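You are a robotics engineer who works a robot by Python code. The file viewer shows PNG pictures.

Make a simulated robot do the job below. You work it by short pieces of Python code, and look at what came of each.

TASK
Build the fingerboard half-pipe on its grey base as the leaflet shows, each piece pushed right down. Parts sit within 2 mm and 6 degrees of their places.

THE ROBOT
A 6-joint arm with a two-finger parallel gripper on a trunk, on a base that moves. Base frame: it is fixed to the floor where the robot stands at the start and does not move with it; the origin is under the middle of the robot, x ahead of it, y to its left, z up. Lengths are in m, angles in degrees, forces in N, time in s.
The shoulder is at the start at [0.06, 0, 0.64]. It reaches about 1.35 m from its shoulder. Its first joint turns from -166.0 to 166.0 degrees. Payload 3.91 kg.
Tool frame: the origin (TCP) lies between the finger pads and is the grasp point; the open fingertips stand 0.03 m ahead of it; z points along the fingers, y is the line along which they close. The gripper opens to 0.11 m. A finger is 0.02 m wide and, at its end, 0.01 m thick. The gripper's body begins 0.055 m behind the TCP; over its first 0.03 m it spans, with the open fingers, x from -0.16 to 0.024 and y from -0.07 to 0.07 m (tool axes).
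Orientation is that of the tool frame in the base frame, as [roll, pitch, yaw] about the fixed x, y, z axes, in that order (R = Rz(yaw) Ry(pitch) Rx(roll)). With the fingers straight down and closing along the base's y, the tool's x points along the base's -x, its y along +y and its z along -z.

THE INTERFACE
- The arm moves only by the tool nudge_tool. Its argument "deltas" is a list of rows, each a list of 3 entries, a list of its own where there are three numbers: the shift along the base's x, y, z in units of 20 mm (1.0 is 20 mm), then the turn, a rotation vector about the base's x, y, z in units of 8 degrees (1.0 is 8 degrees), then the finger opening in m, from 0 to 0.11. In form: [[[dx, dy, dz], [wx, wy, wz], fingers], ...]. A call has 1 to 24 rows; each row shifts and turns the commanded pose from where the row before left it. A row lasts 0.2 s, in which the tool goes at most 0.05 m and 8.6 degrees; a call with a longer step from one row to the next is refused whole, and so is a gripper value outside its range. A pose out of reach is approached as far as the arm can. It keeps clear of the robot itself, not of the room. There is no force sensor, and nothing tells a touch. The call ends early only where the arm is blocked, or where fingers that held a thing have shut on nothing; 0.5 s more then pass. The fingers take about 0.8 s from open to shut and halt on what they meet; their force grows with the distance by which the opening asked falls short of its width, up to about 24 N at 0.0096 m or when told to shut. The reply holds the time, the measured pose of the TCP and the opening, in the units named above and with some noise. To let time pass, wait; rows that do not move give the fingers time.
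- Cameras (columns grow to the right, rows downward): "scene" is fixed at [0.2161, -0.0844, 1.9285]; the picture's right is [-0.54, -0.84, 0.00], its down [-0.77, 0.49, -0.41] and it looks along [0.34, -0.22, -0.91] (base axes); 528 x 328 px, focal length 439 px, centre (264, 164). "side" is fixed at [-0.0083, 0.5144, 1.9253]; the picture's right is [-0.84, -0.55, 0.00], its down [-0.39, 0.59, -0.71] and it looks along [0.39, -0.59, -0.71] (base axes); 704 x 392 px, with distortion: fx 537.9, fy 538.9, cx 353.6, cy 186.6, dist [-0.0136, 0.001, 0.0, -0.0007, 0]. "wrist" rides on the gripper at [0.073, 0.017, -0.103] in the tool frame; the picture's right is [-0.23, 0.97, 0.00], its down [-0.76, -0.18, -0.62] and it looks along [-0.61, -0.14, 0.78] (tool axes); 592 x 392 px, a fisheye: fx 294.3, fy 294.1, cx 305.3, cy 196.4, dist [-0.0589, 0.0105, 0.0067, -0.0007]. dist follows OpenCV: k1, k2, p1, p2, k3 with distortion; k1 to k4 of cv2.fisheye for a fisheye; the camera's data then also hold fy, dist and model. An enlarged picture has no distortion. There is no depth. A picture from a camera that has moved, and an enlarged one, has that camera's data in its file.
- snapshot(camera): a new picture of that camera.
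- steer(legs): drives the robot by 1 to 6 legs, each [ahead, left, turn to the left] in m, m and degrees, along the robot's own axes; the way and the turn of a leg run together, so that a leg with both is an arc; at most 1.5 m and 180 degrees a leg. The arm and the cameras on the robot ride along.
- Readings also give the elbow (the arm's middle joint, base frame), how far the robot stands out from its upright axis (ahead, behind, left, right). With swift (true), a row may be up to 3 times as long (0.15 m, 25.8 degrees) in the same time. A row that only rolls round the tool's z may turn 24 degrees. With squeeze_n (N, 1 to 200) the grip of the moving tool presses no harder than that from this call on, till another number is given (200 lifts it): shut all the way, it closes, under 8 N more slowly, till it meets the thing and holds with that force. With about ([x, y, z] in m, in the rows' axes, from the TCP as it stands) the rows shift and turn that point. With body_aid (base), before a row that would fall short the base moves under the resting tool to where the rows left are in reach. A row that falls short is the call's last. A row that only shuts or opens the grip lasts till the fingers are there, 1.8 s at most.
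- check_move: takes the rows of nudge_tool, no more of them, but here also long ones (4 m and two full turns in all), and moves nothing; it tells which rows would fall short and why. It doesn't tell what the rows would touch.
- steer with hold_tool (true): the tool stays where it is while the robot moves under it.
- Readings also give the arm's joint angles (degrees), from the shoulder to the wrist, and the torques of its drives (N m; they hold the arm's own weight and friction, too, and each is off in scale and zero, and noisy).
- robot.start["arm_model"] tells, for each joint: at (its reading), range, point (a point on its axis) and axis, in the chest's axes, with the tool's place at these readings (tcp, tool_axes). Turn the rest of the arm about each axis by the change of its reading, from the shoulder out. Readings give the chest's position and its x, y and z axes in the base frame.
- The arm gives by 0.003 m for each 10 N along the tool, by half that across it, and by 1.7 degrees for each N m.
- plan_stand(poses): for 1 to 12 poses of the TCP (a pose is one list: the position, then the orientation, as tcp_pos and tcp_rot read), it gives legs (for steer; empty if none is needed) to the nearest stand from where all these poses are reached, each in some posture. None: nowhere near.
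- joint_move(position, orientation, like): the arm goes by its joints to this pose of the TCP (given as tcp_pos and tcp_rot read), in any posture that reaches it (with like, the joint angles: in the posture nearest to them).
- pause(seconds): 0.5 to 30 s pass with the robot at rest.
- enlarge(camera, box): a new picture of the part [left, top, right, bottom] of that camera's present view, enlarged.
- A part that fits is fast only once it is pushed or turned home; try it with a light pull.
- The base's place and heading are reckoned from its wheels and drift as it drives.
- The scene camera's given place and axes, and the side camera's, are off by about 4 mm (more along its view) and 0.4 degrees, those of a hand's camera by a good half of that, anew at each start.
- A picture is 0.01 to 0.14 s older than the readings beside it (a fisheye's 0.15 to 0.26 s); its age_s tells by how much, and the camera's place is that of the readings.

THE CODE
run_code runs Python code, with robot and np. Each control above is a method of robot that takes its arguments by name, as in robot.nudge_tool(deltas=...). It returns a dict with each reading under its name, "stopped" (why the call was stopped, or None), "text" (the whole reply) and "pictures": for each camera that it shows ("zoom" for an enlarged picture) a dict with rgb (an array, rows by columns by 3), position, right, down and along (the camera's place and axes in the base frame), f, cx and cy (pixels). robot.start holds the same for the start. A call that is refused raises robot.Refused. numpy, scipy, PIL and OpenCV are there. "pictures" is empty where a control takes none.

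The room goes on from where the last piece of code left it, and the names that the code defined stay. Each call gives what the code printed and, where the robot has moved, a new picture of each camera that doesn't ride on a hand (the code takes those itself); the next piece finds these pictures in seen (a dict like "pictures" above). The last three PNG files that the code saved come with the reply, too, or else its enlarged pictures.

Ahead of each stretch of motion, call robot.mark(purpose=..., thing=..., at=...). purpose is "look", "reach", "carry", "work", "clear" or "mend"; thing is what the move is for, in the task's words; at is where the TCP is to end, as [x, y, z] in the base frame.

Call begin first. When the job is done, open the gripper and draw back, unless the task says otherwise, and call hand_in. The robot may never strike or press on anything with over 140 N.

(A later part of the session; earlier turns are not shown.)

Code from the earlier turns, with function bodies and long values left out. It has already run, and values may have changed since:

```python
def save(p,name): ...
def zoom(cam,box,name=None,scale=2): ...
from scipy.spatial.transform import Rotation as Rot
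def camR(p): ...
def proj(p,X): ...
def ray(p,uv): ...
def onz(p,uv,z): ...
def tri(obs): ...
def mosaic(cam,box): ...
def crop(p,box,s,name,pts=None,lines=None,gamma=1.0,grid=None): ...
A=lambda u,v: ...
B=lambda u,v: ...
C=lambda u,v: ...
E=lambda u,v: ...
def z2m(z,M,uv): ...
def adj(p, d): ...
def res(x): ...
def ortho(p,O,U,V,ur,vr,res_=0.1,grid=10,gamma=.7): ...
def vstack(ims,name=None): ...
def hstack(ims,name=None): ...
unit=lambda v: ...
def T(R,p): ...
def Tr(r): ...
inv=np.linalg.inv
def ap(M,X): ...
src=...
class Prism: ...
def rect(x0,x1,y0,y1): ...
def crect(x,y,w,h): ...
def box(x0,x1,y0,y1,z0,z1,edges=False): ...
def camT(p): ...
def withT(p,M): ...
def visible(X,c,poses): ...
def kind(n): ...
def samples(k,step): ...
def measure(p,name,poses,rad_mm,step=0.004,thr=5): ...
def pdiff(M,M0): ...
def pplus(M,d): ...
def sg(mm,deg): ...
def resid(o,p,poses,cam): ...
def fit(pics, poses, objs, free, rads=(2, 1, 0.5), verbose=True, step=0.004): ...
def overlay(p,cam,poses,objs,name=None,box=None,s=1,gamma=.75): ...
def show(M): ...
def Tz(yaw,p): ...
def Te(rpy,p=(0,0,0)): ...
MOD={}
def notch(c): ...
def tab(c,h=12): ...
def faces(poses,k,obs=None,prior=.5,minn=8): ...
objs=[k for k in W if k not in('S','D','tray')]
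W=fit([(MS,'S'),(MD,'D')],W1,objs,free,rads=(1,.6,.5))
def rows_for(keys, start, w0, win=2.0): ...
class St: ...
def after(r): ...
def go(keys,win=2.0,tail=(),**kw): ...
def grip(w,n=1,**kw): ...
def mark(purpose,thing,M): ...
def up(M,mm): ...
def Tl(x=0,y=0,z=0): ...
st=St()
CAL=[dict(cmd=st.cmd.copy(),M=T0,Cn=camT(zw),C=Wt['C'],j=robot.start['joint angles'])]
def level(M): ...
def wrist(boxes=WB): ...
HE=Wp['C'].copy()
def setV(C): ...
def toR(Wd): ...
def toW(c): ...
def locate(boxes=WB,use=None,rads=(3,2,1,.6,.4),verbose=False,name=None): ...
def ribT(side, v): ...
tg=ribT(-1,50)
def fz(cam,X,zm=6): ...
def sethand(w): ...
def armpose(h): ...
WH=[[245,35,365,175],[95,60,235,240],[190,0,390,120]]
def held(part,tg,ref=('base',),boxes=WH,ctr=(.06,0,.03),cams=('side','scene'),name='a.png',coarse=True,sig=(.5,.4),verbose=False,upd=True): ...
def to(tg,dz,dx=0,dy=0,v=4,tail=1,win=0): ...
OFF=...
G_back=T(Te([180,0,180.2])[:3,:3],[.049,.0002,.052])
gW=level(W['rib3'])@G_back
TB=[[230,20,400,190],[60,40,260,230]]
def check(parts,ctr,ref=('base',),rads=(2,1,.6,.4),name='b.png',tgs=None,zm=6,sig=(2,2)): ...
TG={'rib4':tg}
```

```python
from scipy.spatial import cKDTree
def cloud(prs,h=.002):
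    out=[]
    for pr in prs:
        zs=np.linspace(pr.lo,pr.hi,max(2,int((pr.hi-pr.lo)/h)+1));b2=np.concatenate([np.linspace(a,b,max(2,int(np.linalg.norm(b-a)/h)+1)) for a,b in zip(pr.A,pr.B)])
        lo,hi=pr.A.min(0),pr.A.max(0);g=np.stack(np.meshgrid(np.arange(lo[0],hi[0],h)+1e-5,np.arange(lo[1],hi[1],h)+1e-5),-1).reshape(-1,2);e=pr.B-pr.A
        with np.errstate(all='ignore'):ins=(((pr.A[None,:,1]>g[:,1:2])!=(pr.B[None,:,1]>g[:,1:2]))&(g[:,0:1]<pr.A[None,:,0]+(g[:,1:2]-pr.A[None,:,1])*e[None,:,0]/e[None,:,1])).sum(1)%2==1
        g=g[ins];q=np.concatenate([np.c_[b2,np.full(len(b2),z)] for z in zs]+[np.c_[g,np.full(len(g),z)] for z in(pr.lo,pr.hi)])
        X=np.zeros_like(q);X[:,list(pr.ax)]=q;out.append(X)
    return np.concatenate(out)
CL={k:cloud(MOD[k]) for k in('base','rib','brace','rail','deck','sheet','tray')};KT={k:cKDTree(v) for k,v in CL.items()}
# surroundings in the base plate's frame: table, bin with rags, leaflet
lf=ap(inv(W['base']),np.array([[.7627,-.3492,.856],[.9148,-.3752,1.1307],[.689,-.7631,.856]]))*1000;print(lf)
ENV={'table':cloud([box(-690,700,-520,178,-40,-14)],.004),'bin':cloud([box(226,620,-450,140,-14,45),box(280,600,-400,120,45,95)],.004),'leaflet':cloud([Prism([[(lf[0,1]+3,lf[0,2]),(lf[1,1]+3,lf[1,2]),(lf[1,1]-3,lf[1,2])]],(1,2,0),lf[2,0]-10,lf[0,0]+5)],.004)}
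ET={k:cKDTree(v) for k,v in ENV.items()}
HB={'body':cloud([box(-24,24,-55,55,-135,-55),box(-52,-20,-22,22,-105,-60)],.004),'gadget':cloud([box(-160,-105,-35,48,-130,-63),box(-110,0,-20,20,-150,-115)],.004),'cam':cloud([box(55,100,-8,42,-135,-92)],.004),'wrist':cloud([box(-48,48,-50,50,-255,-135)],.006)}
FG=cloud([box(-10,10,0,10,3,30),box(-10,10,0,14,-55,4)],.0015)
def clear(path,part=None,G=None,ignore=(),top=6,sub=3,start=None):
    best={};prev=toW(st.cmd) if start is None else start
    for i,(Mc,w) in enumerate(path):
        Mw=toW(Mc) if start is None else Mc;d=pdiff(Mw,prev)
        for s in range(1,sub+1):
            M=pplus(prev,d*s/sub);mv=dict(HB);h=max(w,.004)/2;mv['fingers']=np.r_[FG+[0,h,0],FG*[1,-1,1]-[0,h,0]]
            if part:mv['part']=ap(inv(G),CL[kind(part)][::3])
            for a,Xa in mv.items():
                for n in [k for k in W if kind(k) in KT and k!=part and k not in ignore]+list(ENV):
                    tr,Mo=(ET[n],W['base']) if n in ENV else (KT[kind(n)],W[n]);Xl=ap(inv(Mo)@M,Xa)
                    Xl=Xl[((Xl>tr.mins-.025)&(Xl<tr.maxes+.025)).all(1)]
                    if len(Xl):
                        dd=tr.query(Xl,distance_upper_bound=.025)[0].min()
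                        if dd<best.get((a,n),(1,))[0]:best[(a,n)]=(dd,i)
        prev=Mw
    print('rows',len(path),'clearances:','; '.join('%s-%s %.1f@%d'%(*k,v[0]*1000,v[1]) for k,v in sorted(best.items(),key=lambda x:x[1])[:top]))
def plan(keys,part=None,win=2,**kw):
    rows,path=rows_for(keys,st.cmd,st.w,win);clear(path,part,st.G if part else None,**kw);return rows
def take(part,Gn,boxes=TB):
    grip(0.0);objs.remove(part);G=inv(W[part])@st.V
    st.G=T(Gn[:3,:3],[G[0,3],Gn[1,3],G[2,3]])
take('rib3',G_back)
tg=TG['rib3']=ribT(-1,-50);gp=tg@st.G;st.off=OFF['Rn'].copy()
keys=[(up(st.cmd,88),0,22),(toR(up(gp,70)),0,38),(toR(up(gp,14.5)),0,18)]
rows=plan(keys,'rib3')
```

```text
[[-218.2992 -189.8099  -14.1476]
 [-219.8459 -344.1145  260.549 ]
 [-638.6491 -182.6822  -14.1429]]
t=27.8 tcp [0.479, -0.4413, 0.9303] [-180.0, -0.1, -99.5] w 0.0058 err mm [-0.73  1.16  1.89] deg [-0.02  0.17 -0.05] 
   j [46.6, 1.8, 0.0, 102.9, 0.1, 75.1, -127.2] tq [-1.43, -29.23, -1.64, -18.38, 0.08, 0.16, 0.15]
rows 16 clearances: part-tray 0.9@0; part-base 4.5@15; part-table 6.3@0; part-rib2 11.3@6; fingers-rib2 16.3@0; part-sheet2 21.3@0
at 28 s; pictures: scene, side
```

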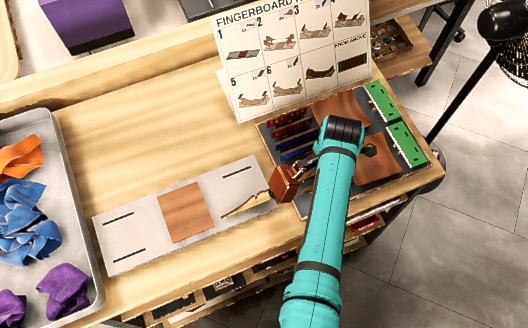

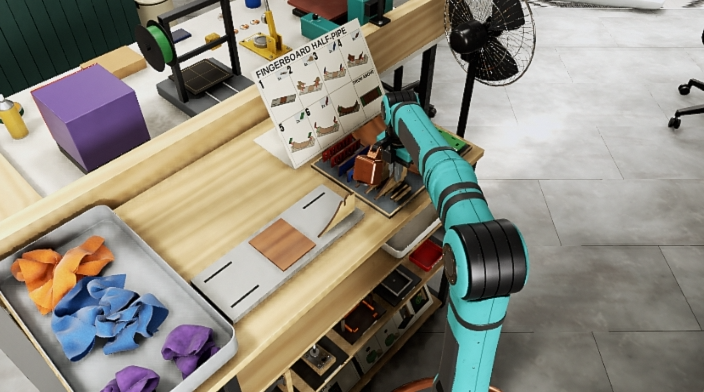

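```python
mark('carry','side rib 2',toR(gp))
go(keys,tail=[0]*3)
WH2=[[245,35,365,175],[370,0,530,200],[190,0,390,120]]
held('rib3',tg,ref=('base','rib4'),boxes=WH2)
```

```text
t=31.7 tcp [0.6299, -0.2676, 0.9428] [-180.0, -0.1, -99.5] w 0.0054 err mm [1.   1.56 0.44] deg [ 0.    0.02 -0.25] 
   j [25.3, 3.4, 0.0, 99.6, 0.1, 76.8, -105.9] tq [-1.73, -32.54, -0.73, -19.15, 0.27, 0.12, 0.09]
hand vs expected [ 0.72  0.24 -0.66] [ 0.18  0.11 -0.31] off [-5.07  2.86  5.56] [-0.28 -0.11 -0.02] C.ref 245/256 C.part 134/138 D.ref 178/182 D.part 78/78 S.ref 35/35 S.part 10/10
  tool in part p=[47.83  0.2  52.78] rpy=[-179.96    0.08 -179.91]
  PART in target p=[ 0.13 -0.35 13.81] rpy=[ 0.17 -0.07 -0.19] ctr [[0.15, -0.36, 13.83], [0.15, -0.62, 13.93]]
at 32 s; pictures: scene, side, a.png
```

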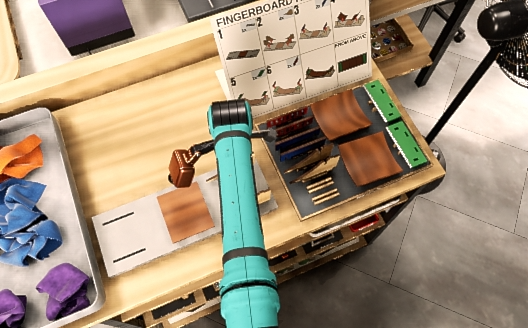

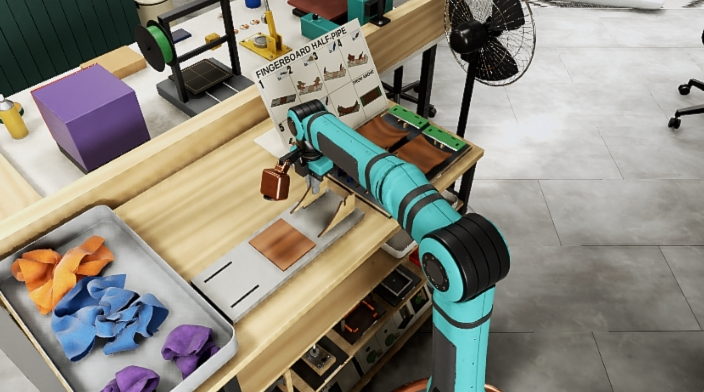

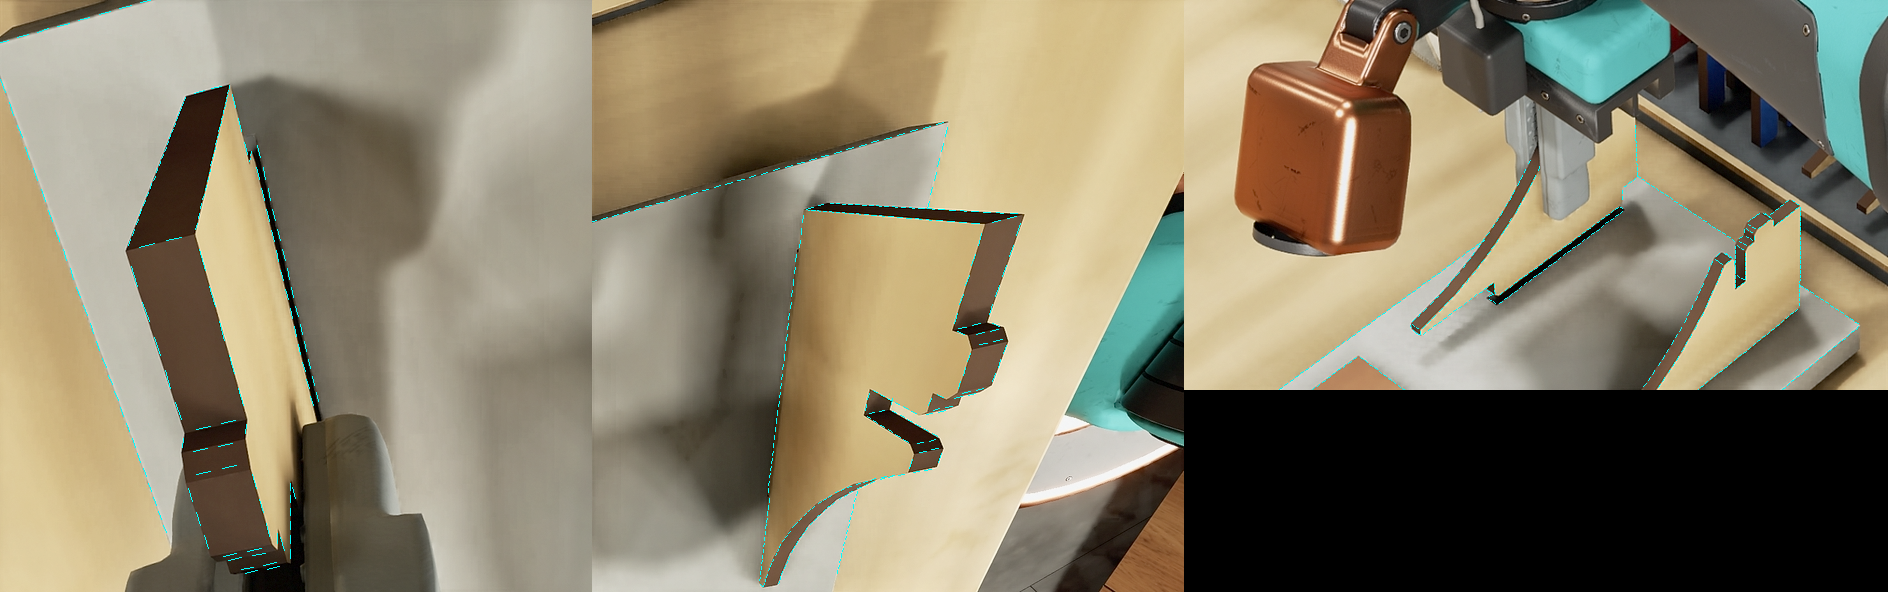

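```python
to(tg,11.3,tail=3)
held('rib3',tg,ref=('base','rib4'),boxes=WH2,coarse=False)
```

```text
t=32.6 tcp [0.6282, -0.267, 0.94] [-179.6, -0.1, -98.9] w 0.0054 err mm [-0.03  2.12  0.22] deg [ 0.04 -0.22  0.16] 
   j [25.3, 3.2, 0.0, 100.1, 0.0, 76.1, -106.4] tq [-1.63, -31.88, -1.09, -18.93, 0.23, -0.04, 0.14]
hand vs expected [-0.38  0.26  0.14] [-0.11 -0.13  0.34] off [-4.69  2.6   5.41] [-0.17  0.02 -0.36] C.ref 227/249 C.part 133/138 D.ref 169/180 D.part 79/79 S.ref 34/35 S.part 9/9
  tool in part p=[47.83  0.2  52.68] rpy=[-179.98    0.07 -179.9 ]
  PART in target p=[ 0.12 -0.01 11.6 ] rpy=[-0.16  0.08  0.32] ctr [[0.11, 0.03, 11.59], [0.11, 0.46, 11.49]]
at 33 s; pictures: scene, side, a.png
```

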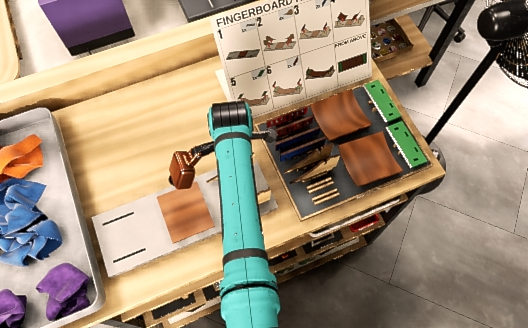

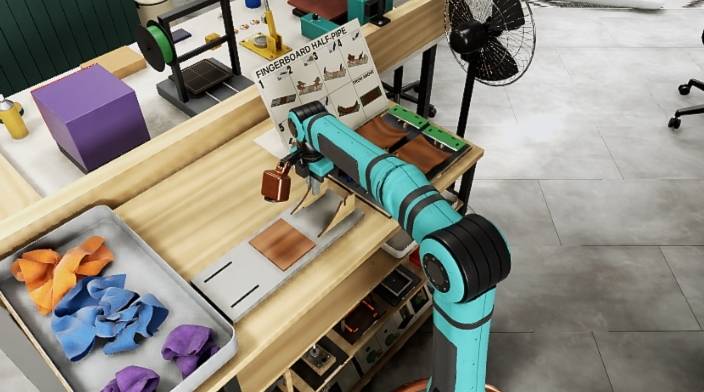

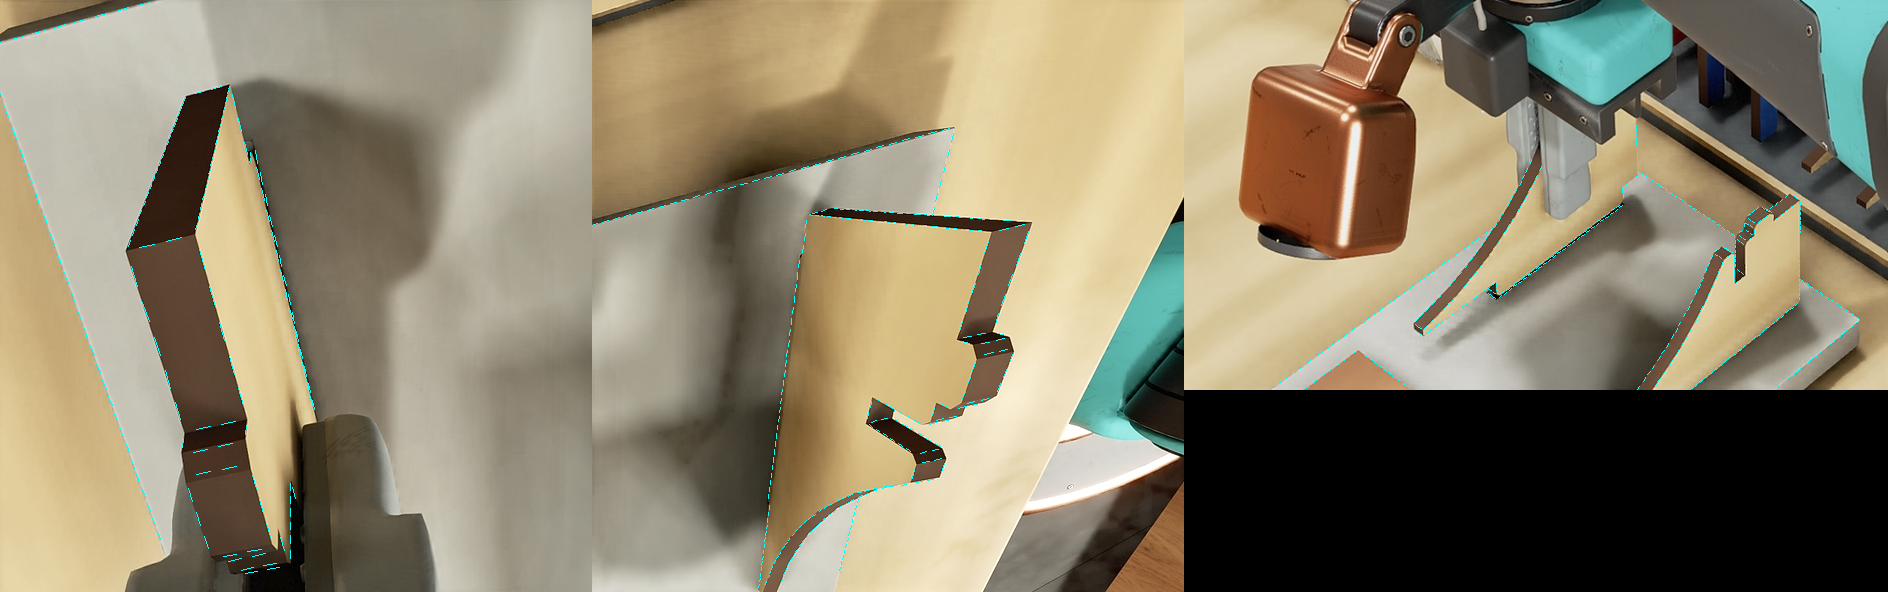

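```python
def lead(tg,dz,pitch=0,roll=0,dx=0,dy=0,yaw=0):
    c=st.key.mean(0)*1000
    return toR(tg@Tl(dx,dy,dz)@Tl(*c)@Te([roll,pitch,yaw])@Tl(*-c)@st.G)
go([(lead(tg,9.0,pitch=.6),0,4)],win=0,tail=[0]*3)
held('rib3',tg,ref=('base',),boxes=WH2,coarse=False)
```

```text
t=33.5 tcp [0.6273, -0.2672, 0.9388] [-179.8, -0.4, -99.4] w 0.0054 err mm [-1.41  1.52  1.54] deg [ 0.26 -0.22 -0.01] 
   j [25.1, 3.3, 0.0, 100.3, -0.5, 76.0, -105.6] tq [-1.06, -32.04, -0.97, -18.88, 0.36, -0.02, 0.15]
hand vs expected [-0.84 -0.3   1.19] [-0.03 -0.3  -0.14] off [-3.85  2.9   4.22] [-0.14  0.33 -0.22] C.ref 112/112 C.part 128/131 D.ref 94/107 D.part 68/68 S.ref 26/27 S.part 6/6
  tool in part p=[47.74  0.24 53.24] rpy=[-179.95    0.13 -179.93]
  PART in target p=[-0.27  0.59 10.2 ] rpy=[-0.28  0.64 -0.12] ctr [[-0.38, 0.51, 10.07], [-0.39, 0.35, 9.21]]
at 34 s; pictures: scene, side, a.png
```

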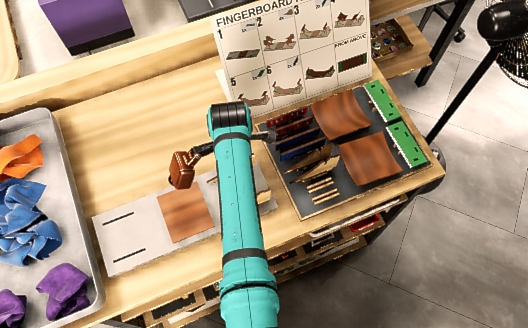

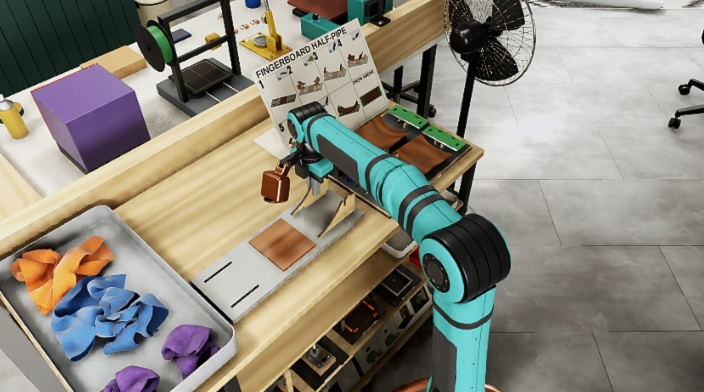

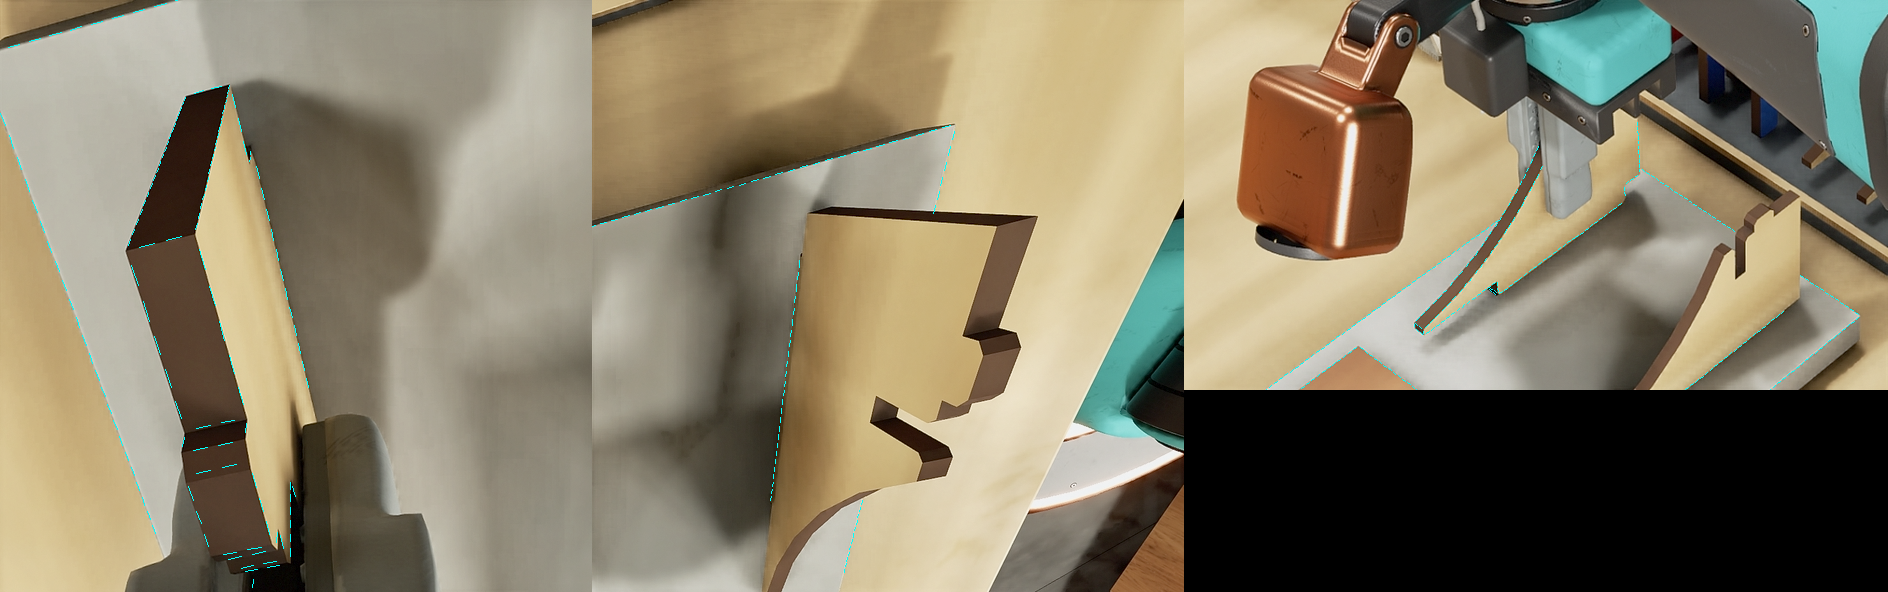

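```python
s_=src[src.index('def fit('):src.index('def overlay(')]
s_=s_.replace("step=0.004):","step=0.004,links=()):").replace("            d=-np.linalg.solve(Hh,bb)\n","""            for a_,b_,Mr,s in links:
                Pm=poses[b_]@Mr;t=Pm[:3,3]-poses[b_][:3,3];J=np.zeros((6,N));J[:,ix[a_]:ix[a_]+6]=np.eye(6);Jb=np.eye(6);Jb[:3,3:]=-np.array([[0,-t[2],t[1]],[t[2],0,-t[0]],[-t[1],t[0],0]]);J[:,ix[b_]:ix[b_]+6]=-Jb
                Wt=np.diag(1/s**2);Hh+=J.T@Wt@J;bb+=J.T@Wt@pdiff(poses[a_],Pm)
            d=-np.linalg.solve(Hh,bb)
""")
exec(s_)
def held(part,tg,ref=('base',),boxes=WH,ctr=(.06,0,.03),cams=('side','scene'),name='a.png',coarse=True,sig=(.5,.4),verbose=False,upd=True,loose=(),again=False):
    sethand(st.width);h=toW(st.cmd);Wt=dict(W,hand=h,C=h@HE,arm=armpose(h));Wt[part]=h@inv(st.G)
    wp=st.wp if again else wrist(boxes)
    pw=[(p,'C') for p in wp];pf=st.pf if again else [(fz(c,ap(Wt[part],x)),'S' if c=='scene' else 'D') for c in cams for x in np.atleast_2d(ctr)]
    Wt=fit(pw,Wt,list(ref),{'C':(Wt['C'],sg(2,.4))},rads=(4,3,2,1,.6) if coarse else (2,1,.6),verbose=False)
    V=Wt['C']@inv(HE);Wt['hand']=V;Wt[part]=V@inv(st.G)
    fr={'C':(Wt['C'],sg(2,.5)),part:(Wt[part],sg(5,3))};fr.update({k:(W[k],sg(.2,.15)) for k in loose})
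    Wt=fit(pw+pf,Wt,list(ref)+[part],fr,rads=((3,2) if sig[0]>1.2 else ())+(1.2,.8,.5,.35),verbose=verbose,links=[(part,'C',inv(HE)@inv(st.G),sg(*sig))])
    d=pdiff(Wt['C']@inv(HE),h);setV(Wt['C']);G=inv(Wt[part])@st.V
    CAL.append(dict(cmd=st.cmd.copy(),M=st.M,Cn=camT(wp[0]),C=Wt['C'],j=st.r['joint angles']))
    cnt={}
    for o,p,c in fit.obs:
        r=abs(resid(o,p,Wt,c)[0])/o['sig'];k=(c,'part' if o['obj']==part else 'ref');cnt[k]=cnt.get(k,0)+np.array([(r<2).sum(),len(r)])
    print('hand vs expected',np.round(d[:3]*1000,2),np.round(np.degrees(d[3:]),2),'off',np.round(st.off[:3]*1000,2),np.round(np.degrees(st.off[3:]),2),' '.join('%s.%s %d/%d'%(*k,*v) for k,v in cnt.items()))
    print('  tool in part',show(G));print('  PART in target',show(inv(tg)@Wt[part]),'keys',np.round((ap(inv(tg)@Wt[part],st.key)-st.key)*1000,2).tolist())
    for k in loose:W[k]=Wt[k];print('   ',k,show(inv(TG[k])@W[k]))
    if upd:st.G=G
    W[part]=Wt[part];st.Wt=Wt;st.wp=wp;st.pf=pf
    if name:hstack([overlay(p,c,Wt,list(ref)+[part]) for p,c in pw[:2]+pf[:1]],name)
st.G[2,3]=.05273
held('rib3',tg,ref=('base','rib4'),boxes=WH2+[[270,40,330,140]],coarse=False,sig=(.1,.08),loose=('rib4',));print(fit.sd)
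crop(st.wp[3],[100,0,500,592],1.6,'b.png')
```

```text
hand vs expected [ 0.25  0.06 -0.28] [-0.05  0.16  0.01] off [-4.1   2.84  4.5 ] [-0.09  0.17 -0.23] C.ref 227/234 C.part 192/197 D.ref 168/193 D.part 67/72 S.ref 40/40 S.part 9/9
  tool in part p=[47.8   0.17 52.82] rpy=[-179.98    0.12 -179.96]
  PART in target p=[-0.29  0.49 10.38] rpy=[-0.16  0.7  -0.07] keys [[-0.41, 0.45, 10.24], [-0.42, 0.36, 9.3]]
    rib4 p=[0.28 0.02 0.43] rpy=[-0.    0.06  0.07]
{'C': array([0.1193, 0.1283, 0.0857, 0.0453, 0.0346, 0.0138]), 'rib3': array([0.0359, 0.0292, 0.1011, 0.0493, 0.0387, 0.029 ]), 'rib4': array([0.0661, 0.0373, 0.0626, 0.0478, 0.056 , 0.0382])}
at 34 s; pictures: a.png, b.png
```

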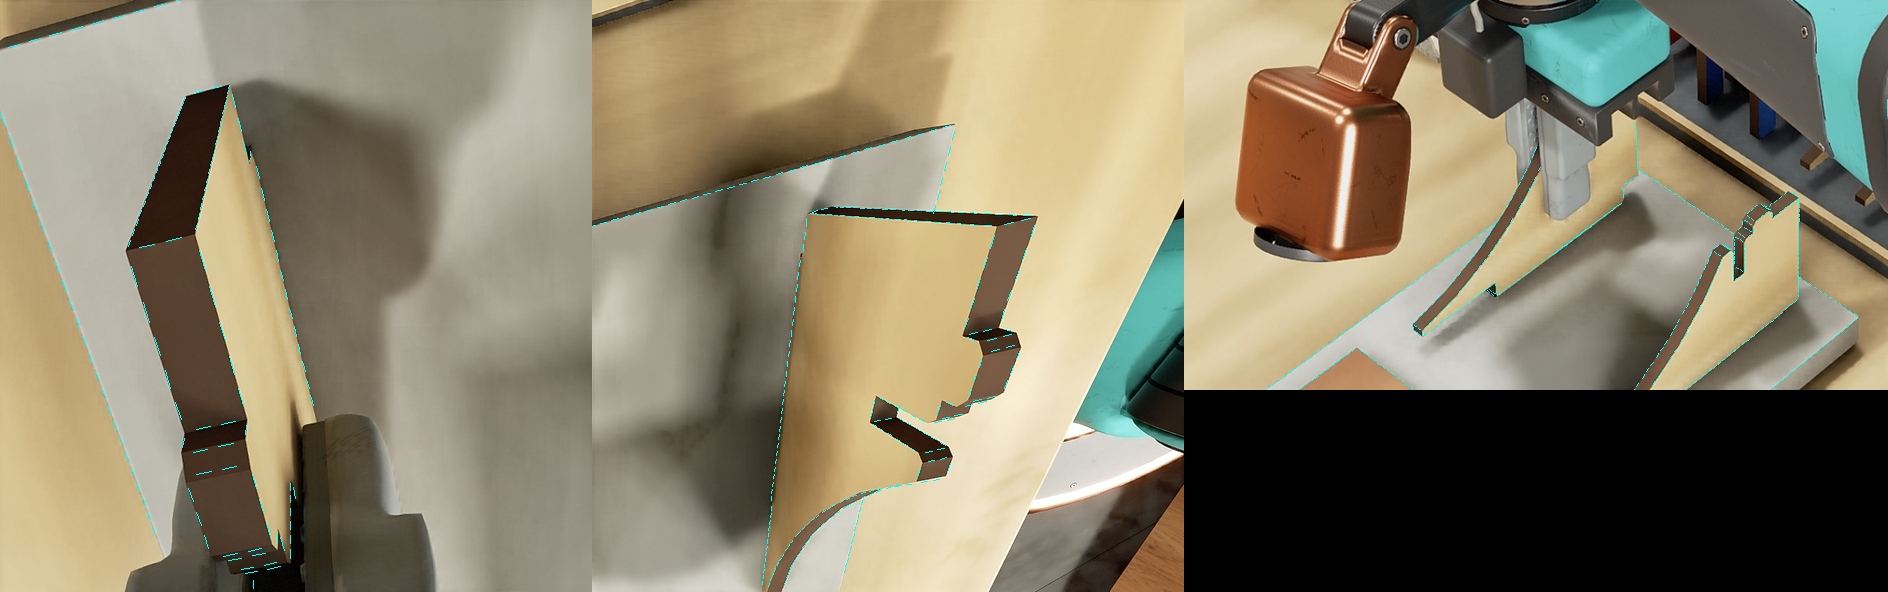

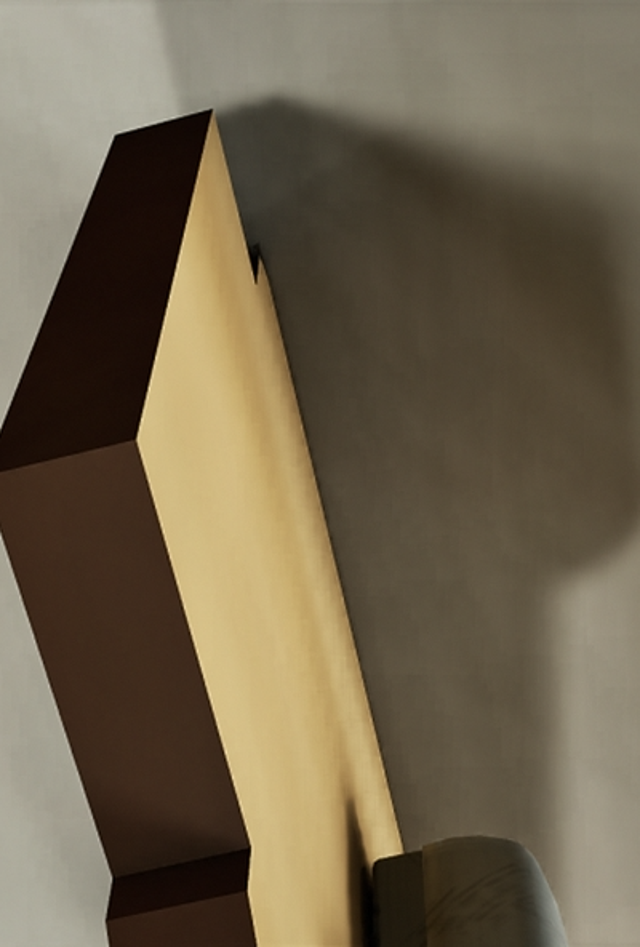

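```python
mark('work','side rib 2',toR(tg@st.G))
go([(lead(tg,6.0),0,2.2)],win=0,tail=[0]*3)
held('rib3',tg,ref=('base','rib4'),boxes=WH2,sig=(.15,.1))
```

```text
t=34.6 tcp [0.6292, -0.2684, 0.9351] [180.0, 0.0, -99.4] w 0.0054 err mm [-0.02  0.77  1.63] deg [-0.03 -0.13 -0.08] 
   j [25.3, 3.6, 0.0, 100.3, 0.0, 76.0, -105.9] tq [-1.34, -32.45, -1.72, -19.21, 0.42, -0.27, 0.12]
hand vs expected [ 0.43 -0.29 -0.02] [-0.17  0.03  0.  ] off [-4.53  3.13  4.52] [ 0.08  0.14 -0.23] C.ref 216/227 C.part 129/133 D.ref 197/200 D.part 58/58 S.ref 35/35 S.part 11/11
  tool in part p=[47.86  0.21 52.5 ] rpy=[-179.96    0.04 -179.96]
  PART in target p=[-0.35 -0.5   6.38] rpy=[ 0.01  0.09 -0.  ] keys [[-0.36, -0.5, 6.36], [-0.36, -0.5, 6.24]]
at 35 s; pictures: scene, side, a.png
```

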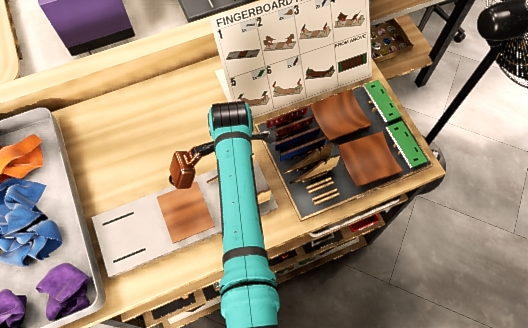

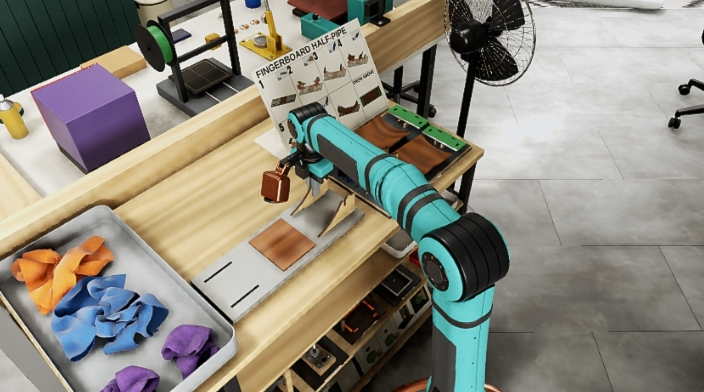

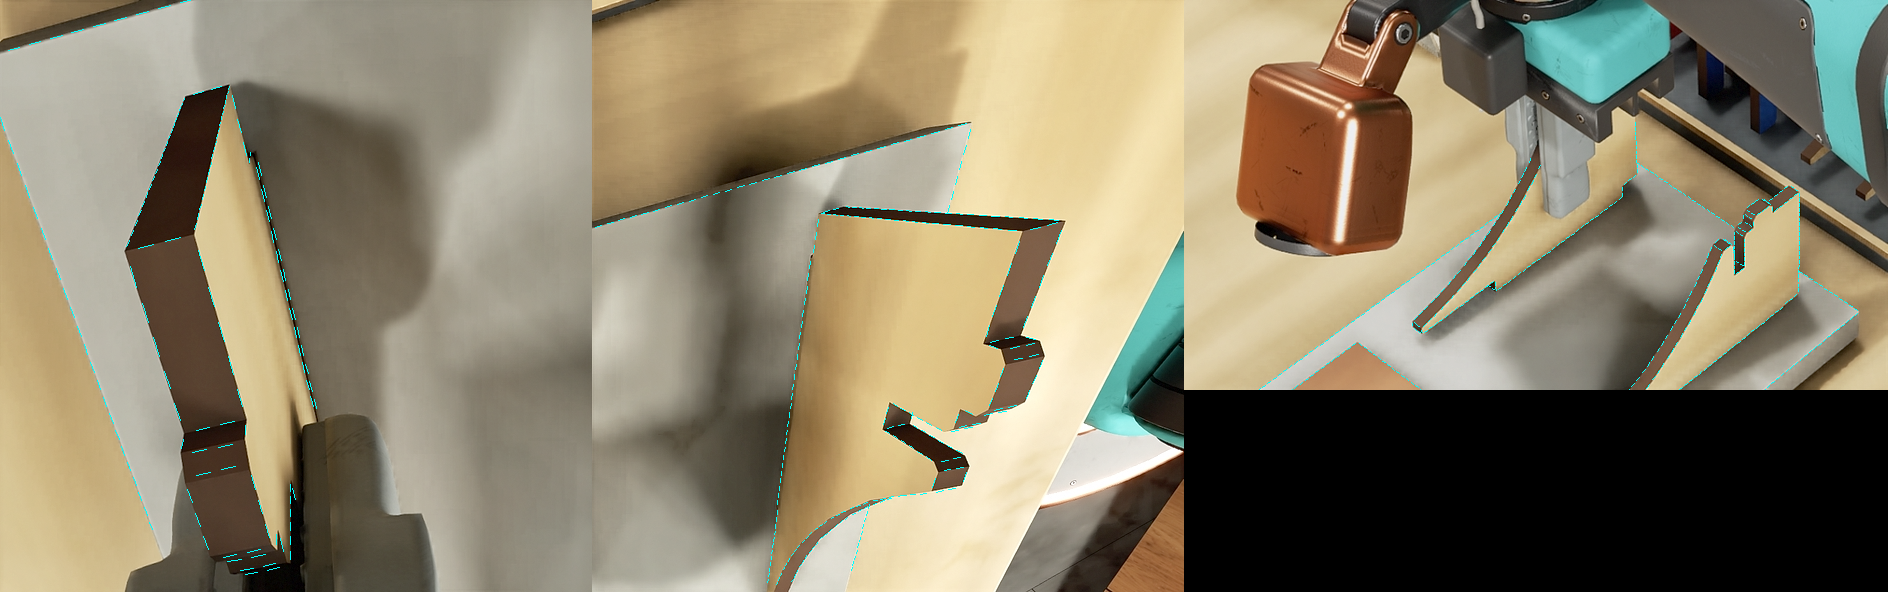

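```python
def press(part,tg,over=3.2,v=3,**kw):
    off=st.off.copy();go([(lead(tg,-over),st.w,v)],win=0,tail=[st.w]*2);st.off[2]-=over/1000
    held(part,tg,sig=(.6,.4),**kw);st.off=off
press('rib3',tg,ref=('base','rib4'),boxes=WH2)
```

```text
t=35.9 tcp [0.6292, -0.2676, 0.9288] [-180.0, 0.0, -99.3] w 0.0054 err mm [0.44 1.22 4.83] deg [-0.11 -0.1   0.02] 
   j [25.2, 3.7, 0.0, 100.9, 0.0, 75.2, -105.9] tq [-1.54, -26.16, -0.93, -14.95, 0.12, -0.35, 0.15]
hand vs expected [0.25 0.33 0.26] [-0.14 -0.23  0.02] off [-4.79  2.8   1.06] [ 0.22  0.37 -0.25] C.ref 223/230 C.part 109/112 D.ref 207/213 D.part 55/55 S.ref 42/42 S.part 8/8
  tool in part p=[47.89  0.17 52.34] rpy=[-180.      0.01 -179.96]
  PART in target p=[ 0.27 -0.42  0.48] rpy=[-0.28  0.07  0.02] keys [[0.26, -0.47, 0.46], [0.26, -0.45, 0.37]]
at 36 s; pictures: scene, side, a.png
```

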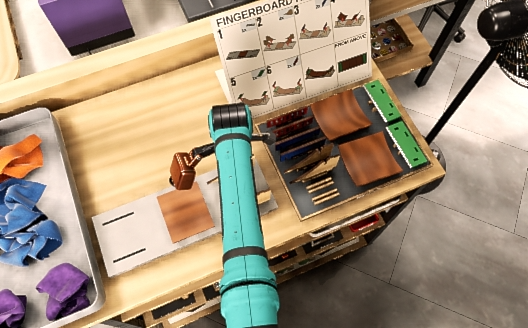

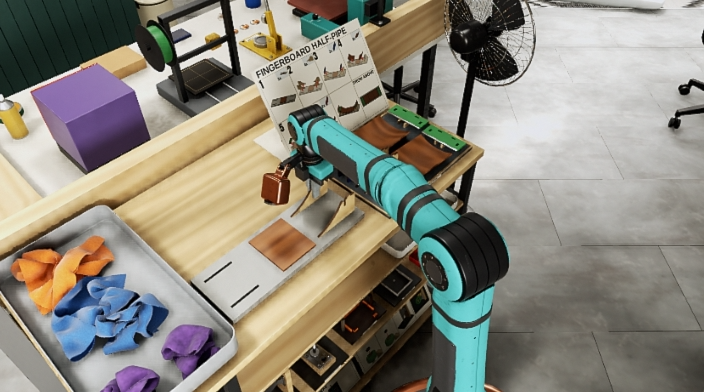

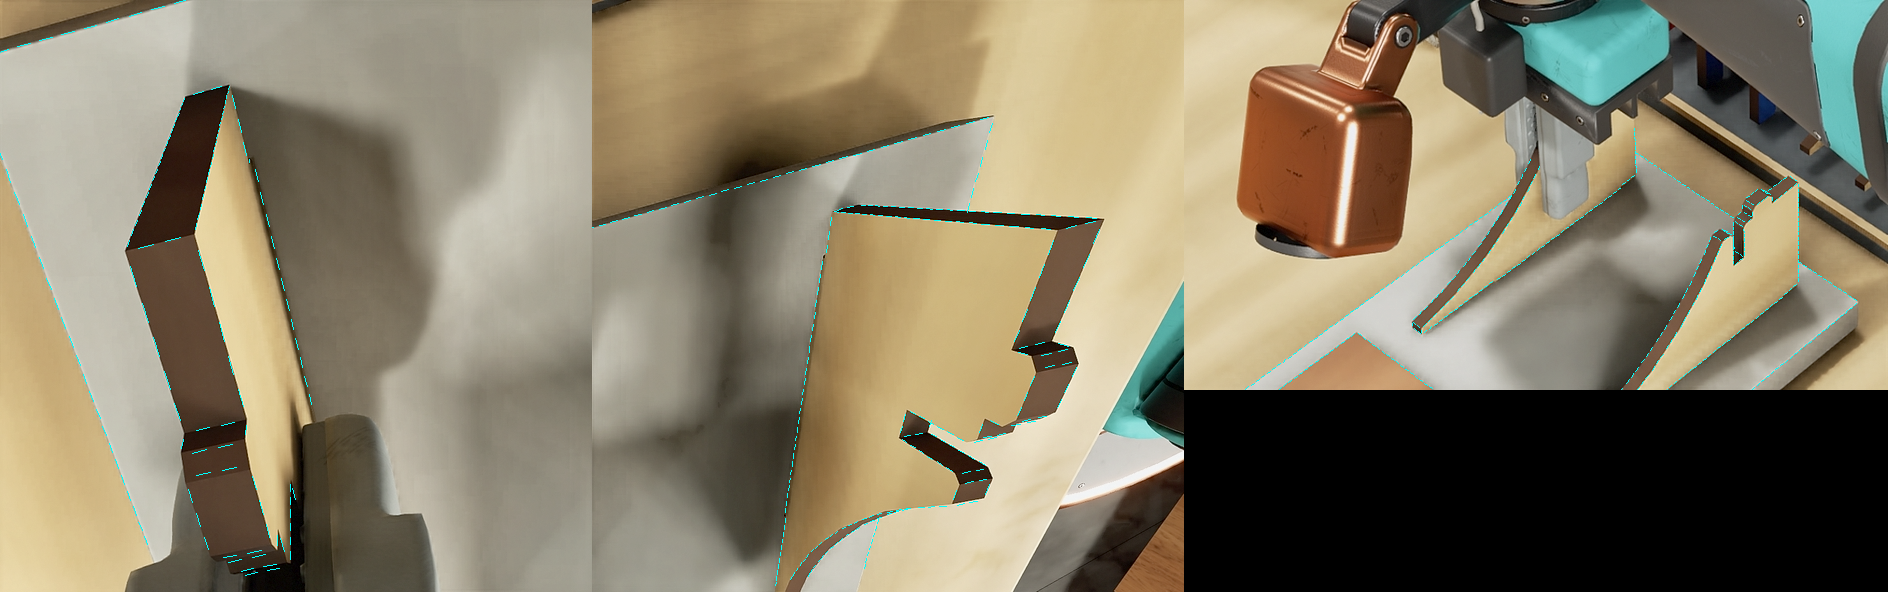

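```python
OFF['tray']=np.r_[np.array([-5.0,3.1,4.6])/1000,np.radians([-.12,-.08,-.3])]
OFF['R']=np.r_[np.array([-4.5,2.9,4.9])/1000,np.radians([-.15,0.03,-.29])]
mark('clear','side rib 2',up(st.cmd,78));grip(.021)
st.off=OFF['tray'].copy();gW=level(W['rib2'])@G_back
keys=[(up(st.cmd,78),.021,24),(toR(up(gW,76)),.021,38),(toR(up(gW,30)),.019,20),(toR(gW),.015,14)]
plan(keys)
mark('reach','side rib 3',toR(gW));go(keys,tail=[.015]*2)
locate(TB,name='a.png');print(show(inv(W['rib2'])@st.V))
check(['rib3','rib4'],ap(tg,[.06,.04,.02]))
```

```text
t=36.6 tcp [0.6292, -0.2674, 0.9248] [-180.0, 0.0, -99.3] w 0.021 err mm [0.44 1.42 0.83] deg [-0.11 -0.1   0.02] 
   j [25.3, 3.7, 0.0, 101.3, 0.0, 74.9, -105.9] tq [-0.77, -31.38, -1.29, -18.26, 0.42, 0.09, 0.06]
rows 16 clearances: fingers-rib2 4.2@15; fingers-rib3 7.3@0; fingers-rib1 8.9@13; fingers-base 21.0@0; fingers-tray 23.8@15
t=40.3 tcp [0.5123, -0.4458, 0.9294] [-179.8, 0.1, -99.4] w 0.0148 err mm [-1.56  1.55  1.04] deg [ 0.19 -0.13  0.01] 
   j [44.6, 4.2, 0.0, 100.1, 0.2, 75.3, -125.4] tq [-1.17, -32.28, -0.91, -18.79, 0.32, 0.15, 0.05]
hand p=[ 518.41 -449.81  924.43] rpy=[-179.77    0.04  -99.1 ] vs expected [-0.44  0.64  0.68] [-0.   -0.23  0.01] n 635 in 610 off [-4.56  2.46  3.92] [-0.12  0.15 -0.31]
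p=[49.52  0.77 52.72] rpy=[-179.74    0.08 -179.79]
  rib3 D n=109 in=108 med=0.05mm | S n=90 in=89 med=0.05mm
  rib4 D n=106 in=104 med=0.05mm | S n=62 in=58 med=0.07mm
  base D n=161 in=160 med=0.09mm | S n=91 in=89 med=0.04mm
rib3 in its place: p=[ 0.31 -0.38 -0.11] rpy=[ 0.19 -0.03 -0.06]
rib4 in its place: p=[0.45 0.12 0.12] rpy=[ 0.15 -0.06  0.12]
at 40 s; pictures: scene, side, a.png, b.png
```

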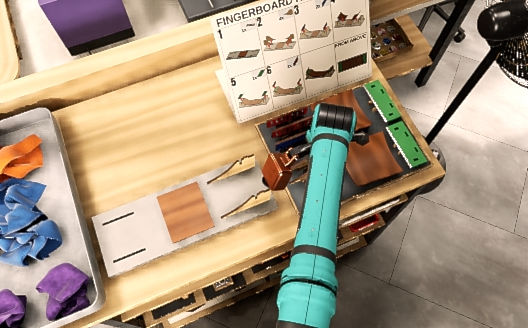

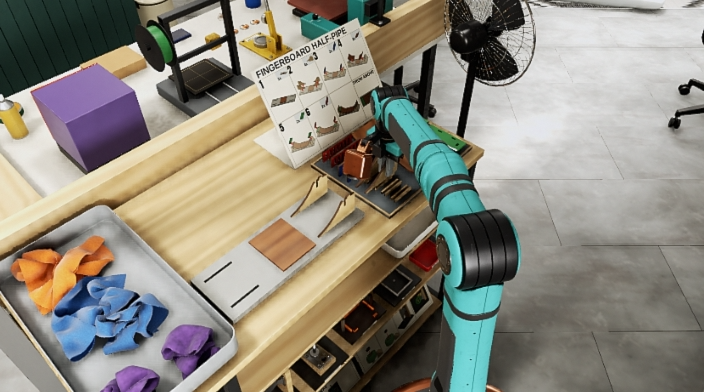

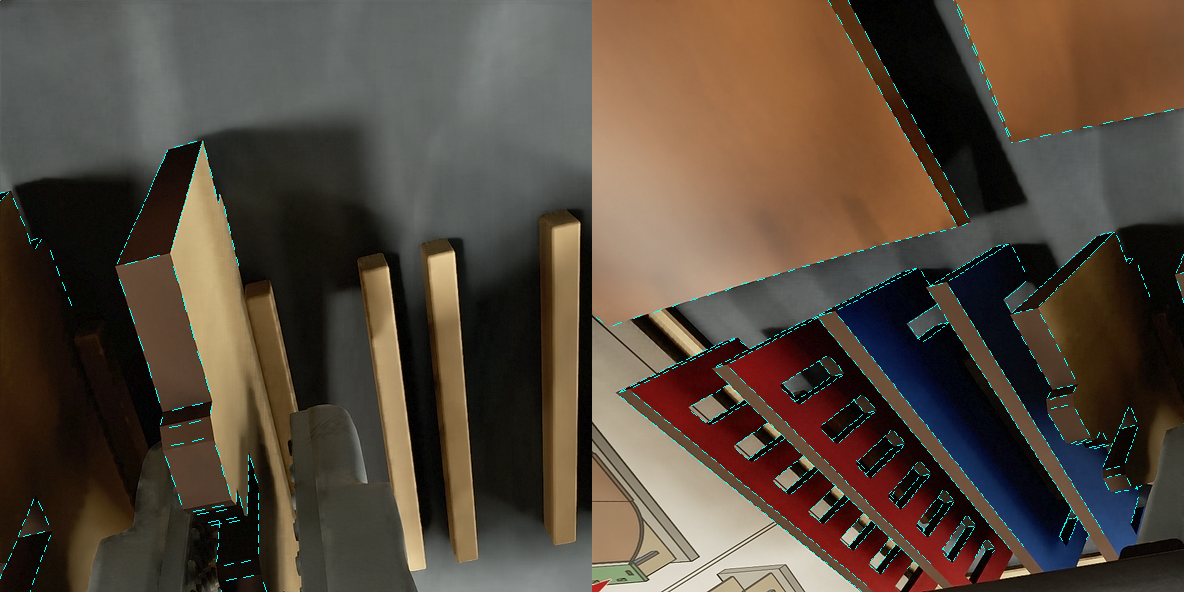

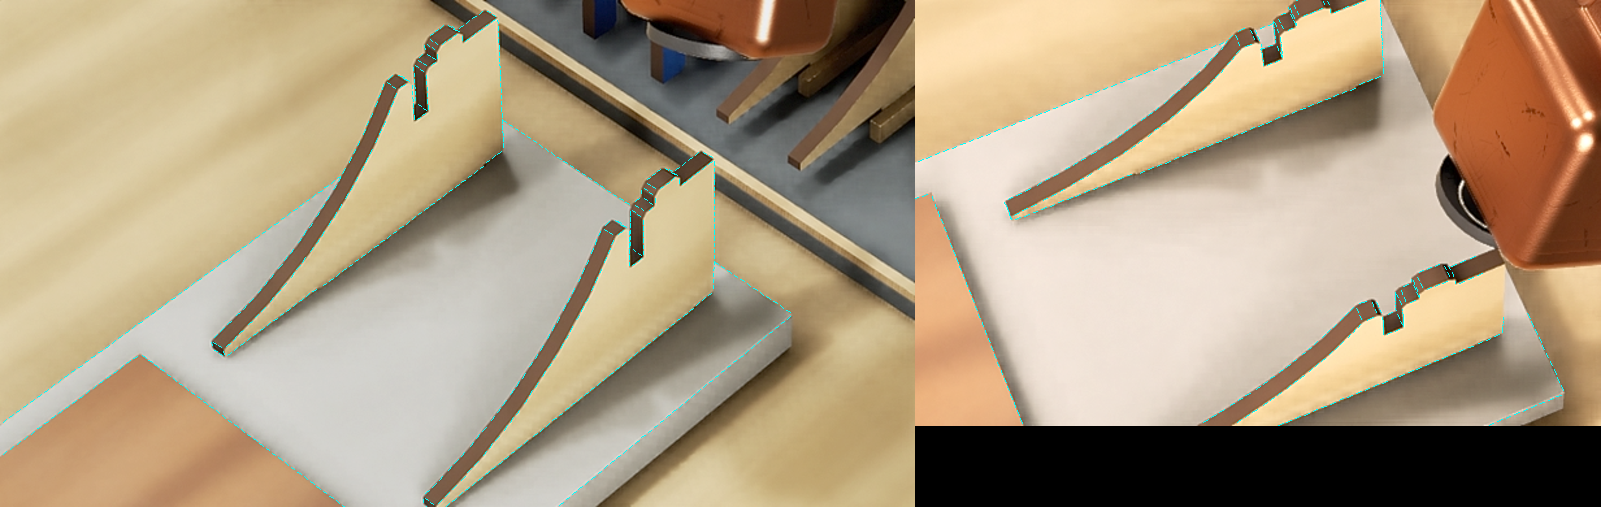

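```python
take('rib2',G_back)
tg=TG['rib2']=ribT(1,50);gp=tg@st.G
OFF['L']=np.r_[np.array([-3.0,2.7,5.0])/1000,np.radians([-.15,0.03,-.29])];st.off=OFF['L'].copy()
def arcto(A,Bp,turn,zs,w0=0,w1=0,n=8,dv=8.45,bow=(0,0)):
    # from A to Bp turning by about 'turn' degrees round z; zs: (fraction, share of the height change)
    rem=Rot.from_matrix(Bp[:3,:3]@(Tz(turn,[0,0,0])[:3,:3]@A[:3,:3]).T).as_rotvec();out=[]
    for f in np.linspace(0,1,n+1)[1:]:
        p=A[:3,3]*(1-f)+Bp[:3,3]*f;p[2]=A[2,3]+(Bp[2,3]-A[2,3])*np.interp(f,*zip(*zs));p[:2]+=np.array(bow)*np.sin(np.pi*f)
        out.append((T(Rot.from_rotvec(rem*f).as_matrix()@Tz(turn*f,[0,0,0])[:3,:3]@A[:3,:3],p),w0+(w1-w0)*f,45,dv))
    return out
A_=up(st.cmd,102)
k1=[(A_,0,24)];k2=arcto(A_,toR(up(gp,32)),-180,[(0,0),(.55,0),(1,1)])+[(toR(up(gp,16)),0,16)]
rows=plan(k1+k2,'rib2');r2,_=rows_for(k2,A_,0,1.5);print(len(r2))
print(robot.check_move(deltas=[[[0,0,5.1],[0,0,0],0]]+[[list(np.add(a[0],b_[0])),list(np.add(a[1],b_[1])),0] for a,b_ in zip(r2[::2],r2[1::2])])['text'])
```

```text
t=40.9 tcp [0.5133, -0.4447, 0.9303] [-179.9, 0.1, -99.4] w 0.0057 err mm [-0.56  2.65  1.94] deg [ 0.2  -0.04  0.01] 
   j [44.6, 4.2, 0.0, 100.0, 0.1, 75.4, -125.3] tq [-0.69, -31.49, -0.71, -18.58, 0.36, -0.05, 0.02]
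rows 29 clearances: part-tray 0.5@0; part-base 6.0@28; part-table 6.5@0; part-bin 15.6@28; fingers-rib1 17.3@0; part-rib4 22.4@12
24
every row is in reach
at 41 s; pictures: scene, side
```

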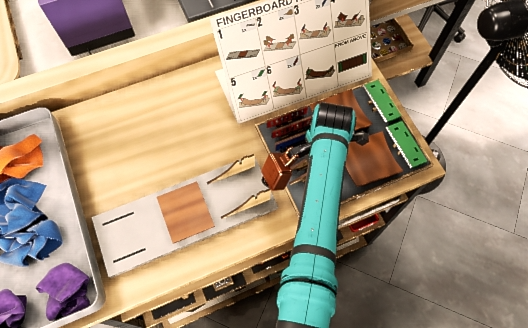

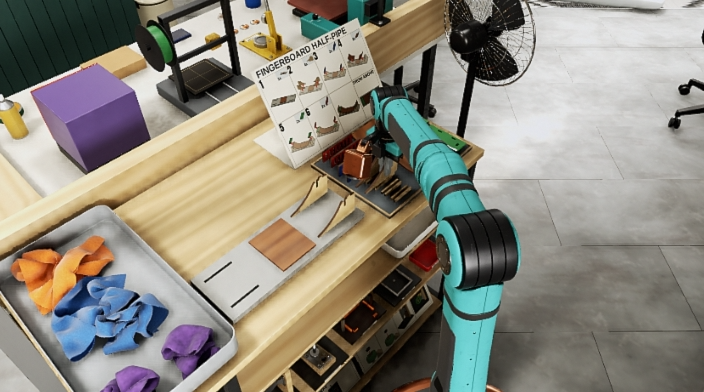

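```python
def settle():after(robot.pause(seconds=.5))
mark('carry','side rib 3',toR(gp))
go(k1,win=1.5);go(k2,win=1.5);settle()
WH3=[[245,35,365,175],[370,0,530,200],[190,0,390,120]]
held('rib2',tg,boxes=WH3)
w=robot.snapshot(camera='wrist')['pictures']['wrist'];crop(w,[0,0,592,392],2,'b.png')
```

```text
t=42.5 tcp [0.5129, -0.4465, 1.0315] [-179.8, 0.1, -99.4] w 0.0057 err mm [-0.96  0.85  1.14] deg [ 0.19 -0.13  0.01] 
   j [44.7, 3.5, 0.0, 90.3, 0.2, 85.9, -125.4] tq [-1.81, -31.77, -1.39, -18.95, 0.24, 0.05, 0.11]
t=48.3 tcp [0.5823, 0.0666, 0.9442] [-179.9, 0.3, 80.7] w 0.0057 err mm [-0.95  0.72  0.34] deg [-0.13  0.12 -0.09] 
   j [-7.5, -6.2, 0.0, 109.7, -0.3, 76.5, 106.9] tq [-0.56, -20.23, -1.22, -19.31, -0.14, -0.15, -0.01]
t=48.8 tcp [0.5837, 0.0684, 0.9437] [-179.9, 0.3, 80.7] w 0.0057 err mm [ 0.45  2.52 -0.16] deg [-0.13  0.12 -0.09] 
   j [-7.5, -6.1, 0.0, 109.6, -0.4, 76.5, 106.8] tq [-1.6, -20.82, -1.11, -18.59, -0.07, 0.01, 0.1]
hand vs expected [ 1.17  3.05 -0.47] [-0.51 -0.23 -0.03] off [-4.17 -0.35  5.47] [ 0.36  0.26 -0.26] C.ref 154/164 C.part 134/138 D.ref 128/164 D.part 89/95 S.ref 4/18 S.part 21/32
  tool in part p=[49.49  0.1  52.44] rpy=[ 179.97   -0.04 -179.9 ]
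  PART in target p=[-2.7   0.97 15.37] rpy=[ 0.27 -0.5   0.06] keys [[-2.61, 1.03, 15.47], [-2.62, 1.12, 16.14]]
at 49 s; pictures: scene, side, a.png, b.png
```

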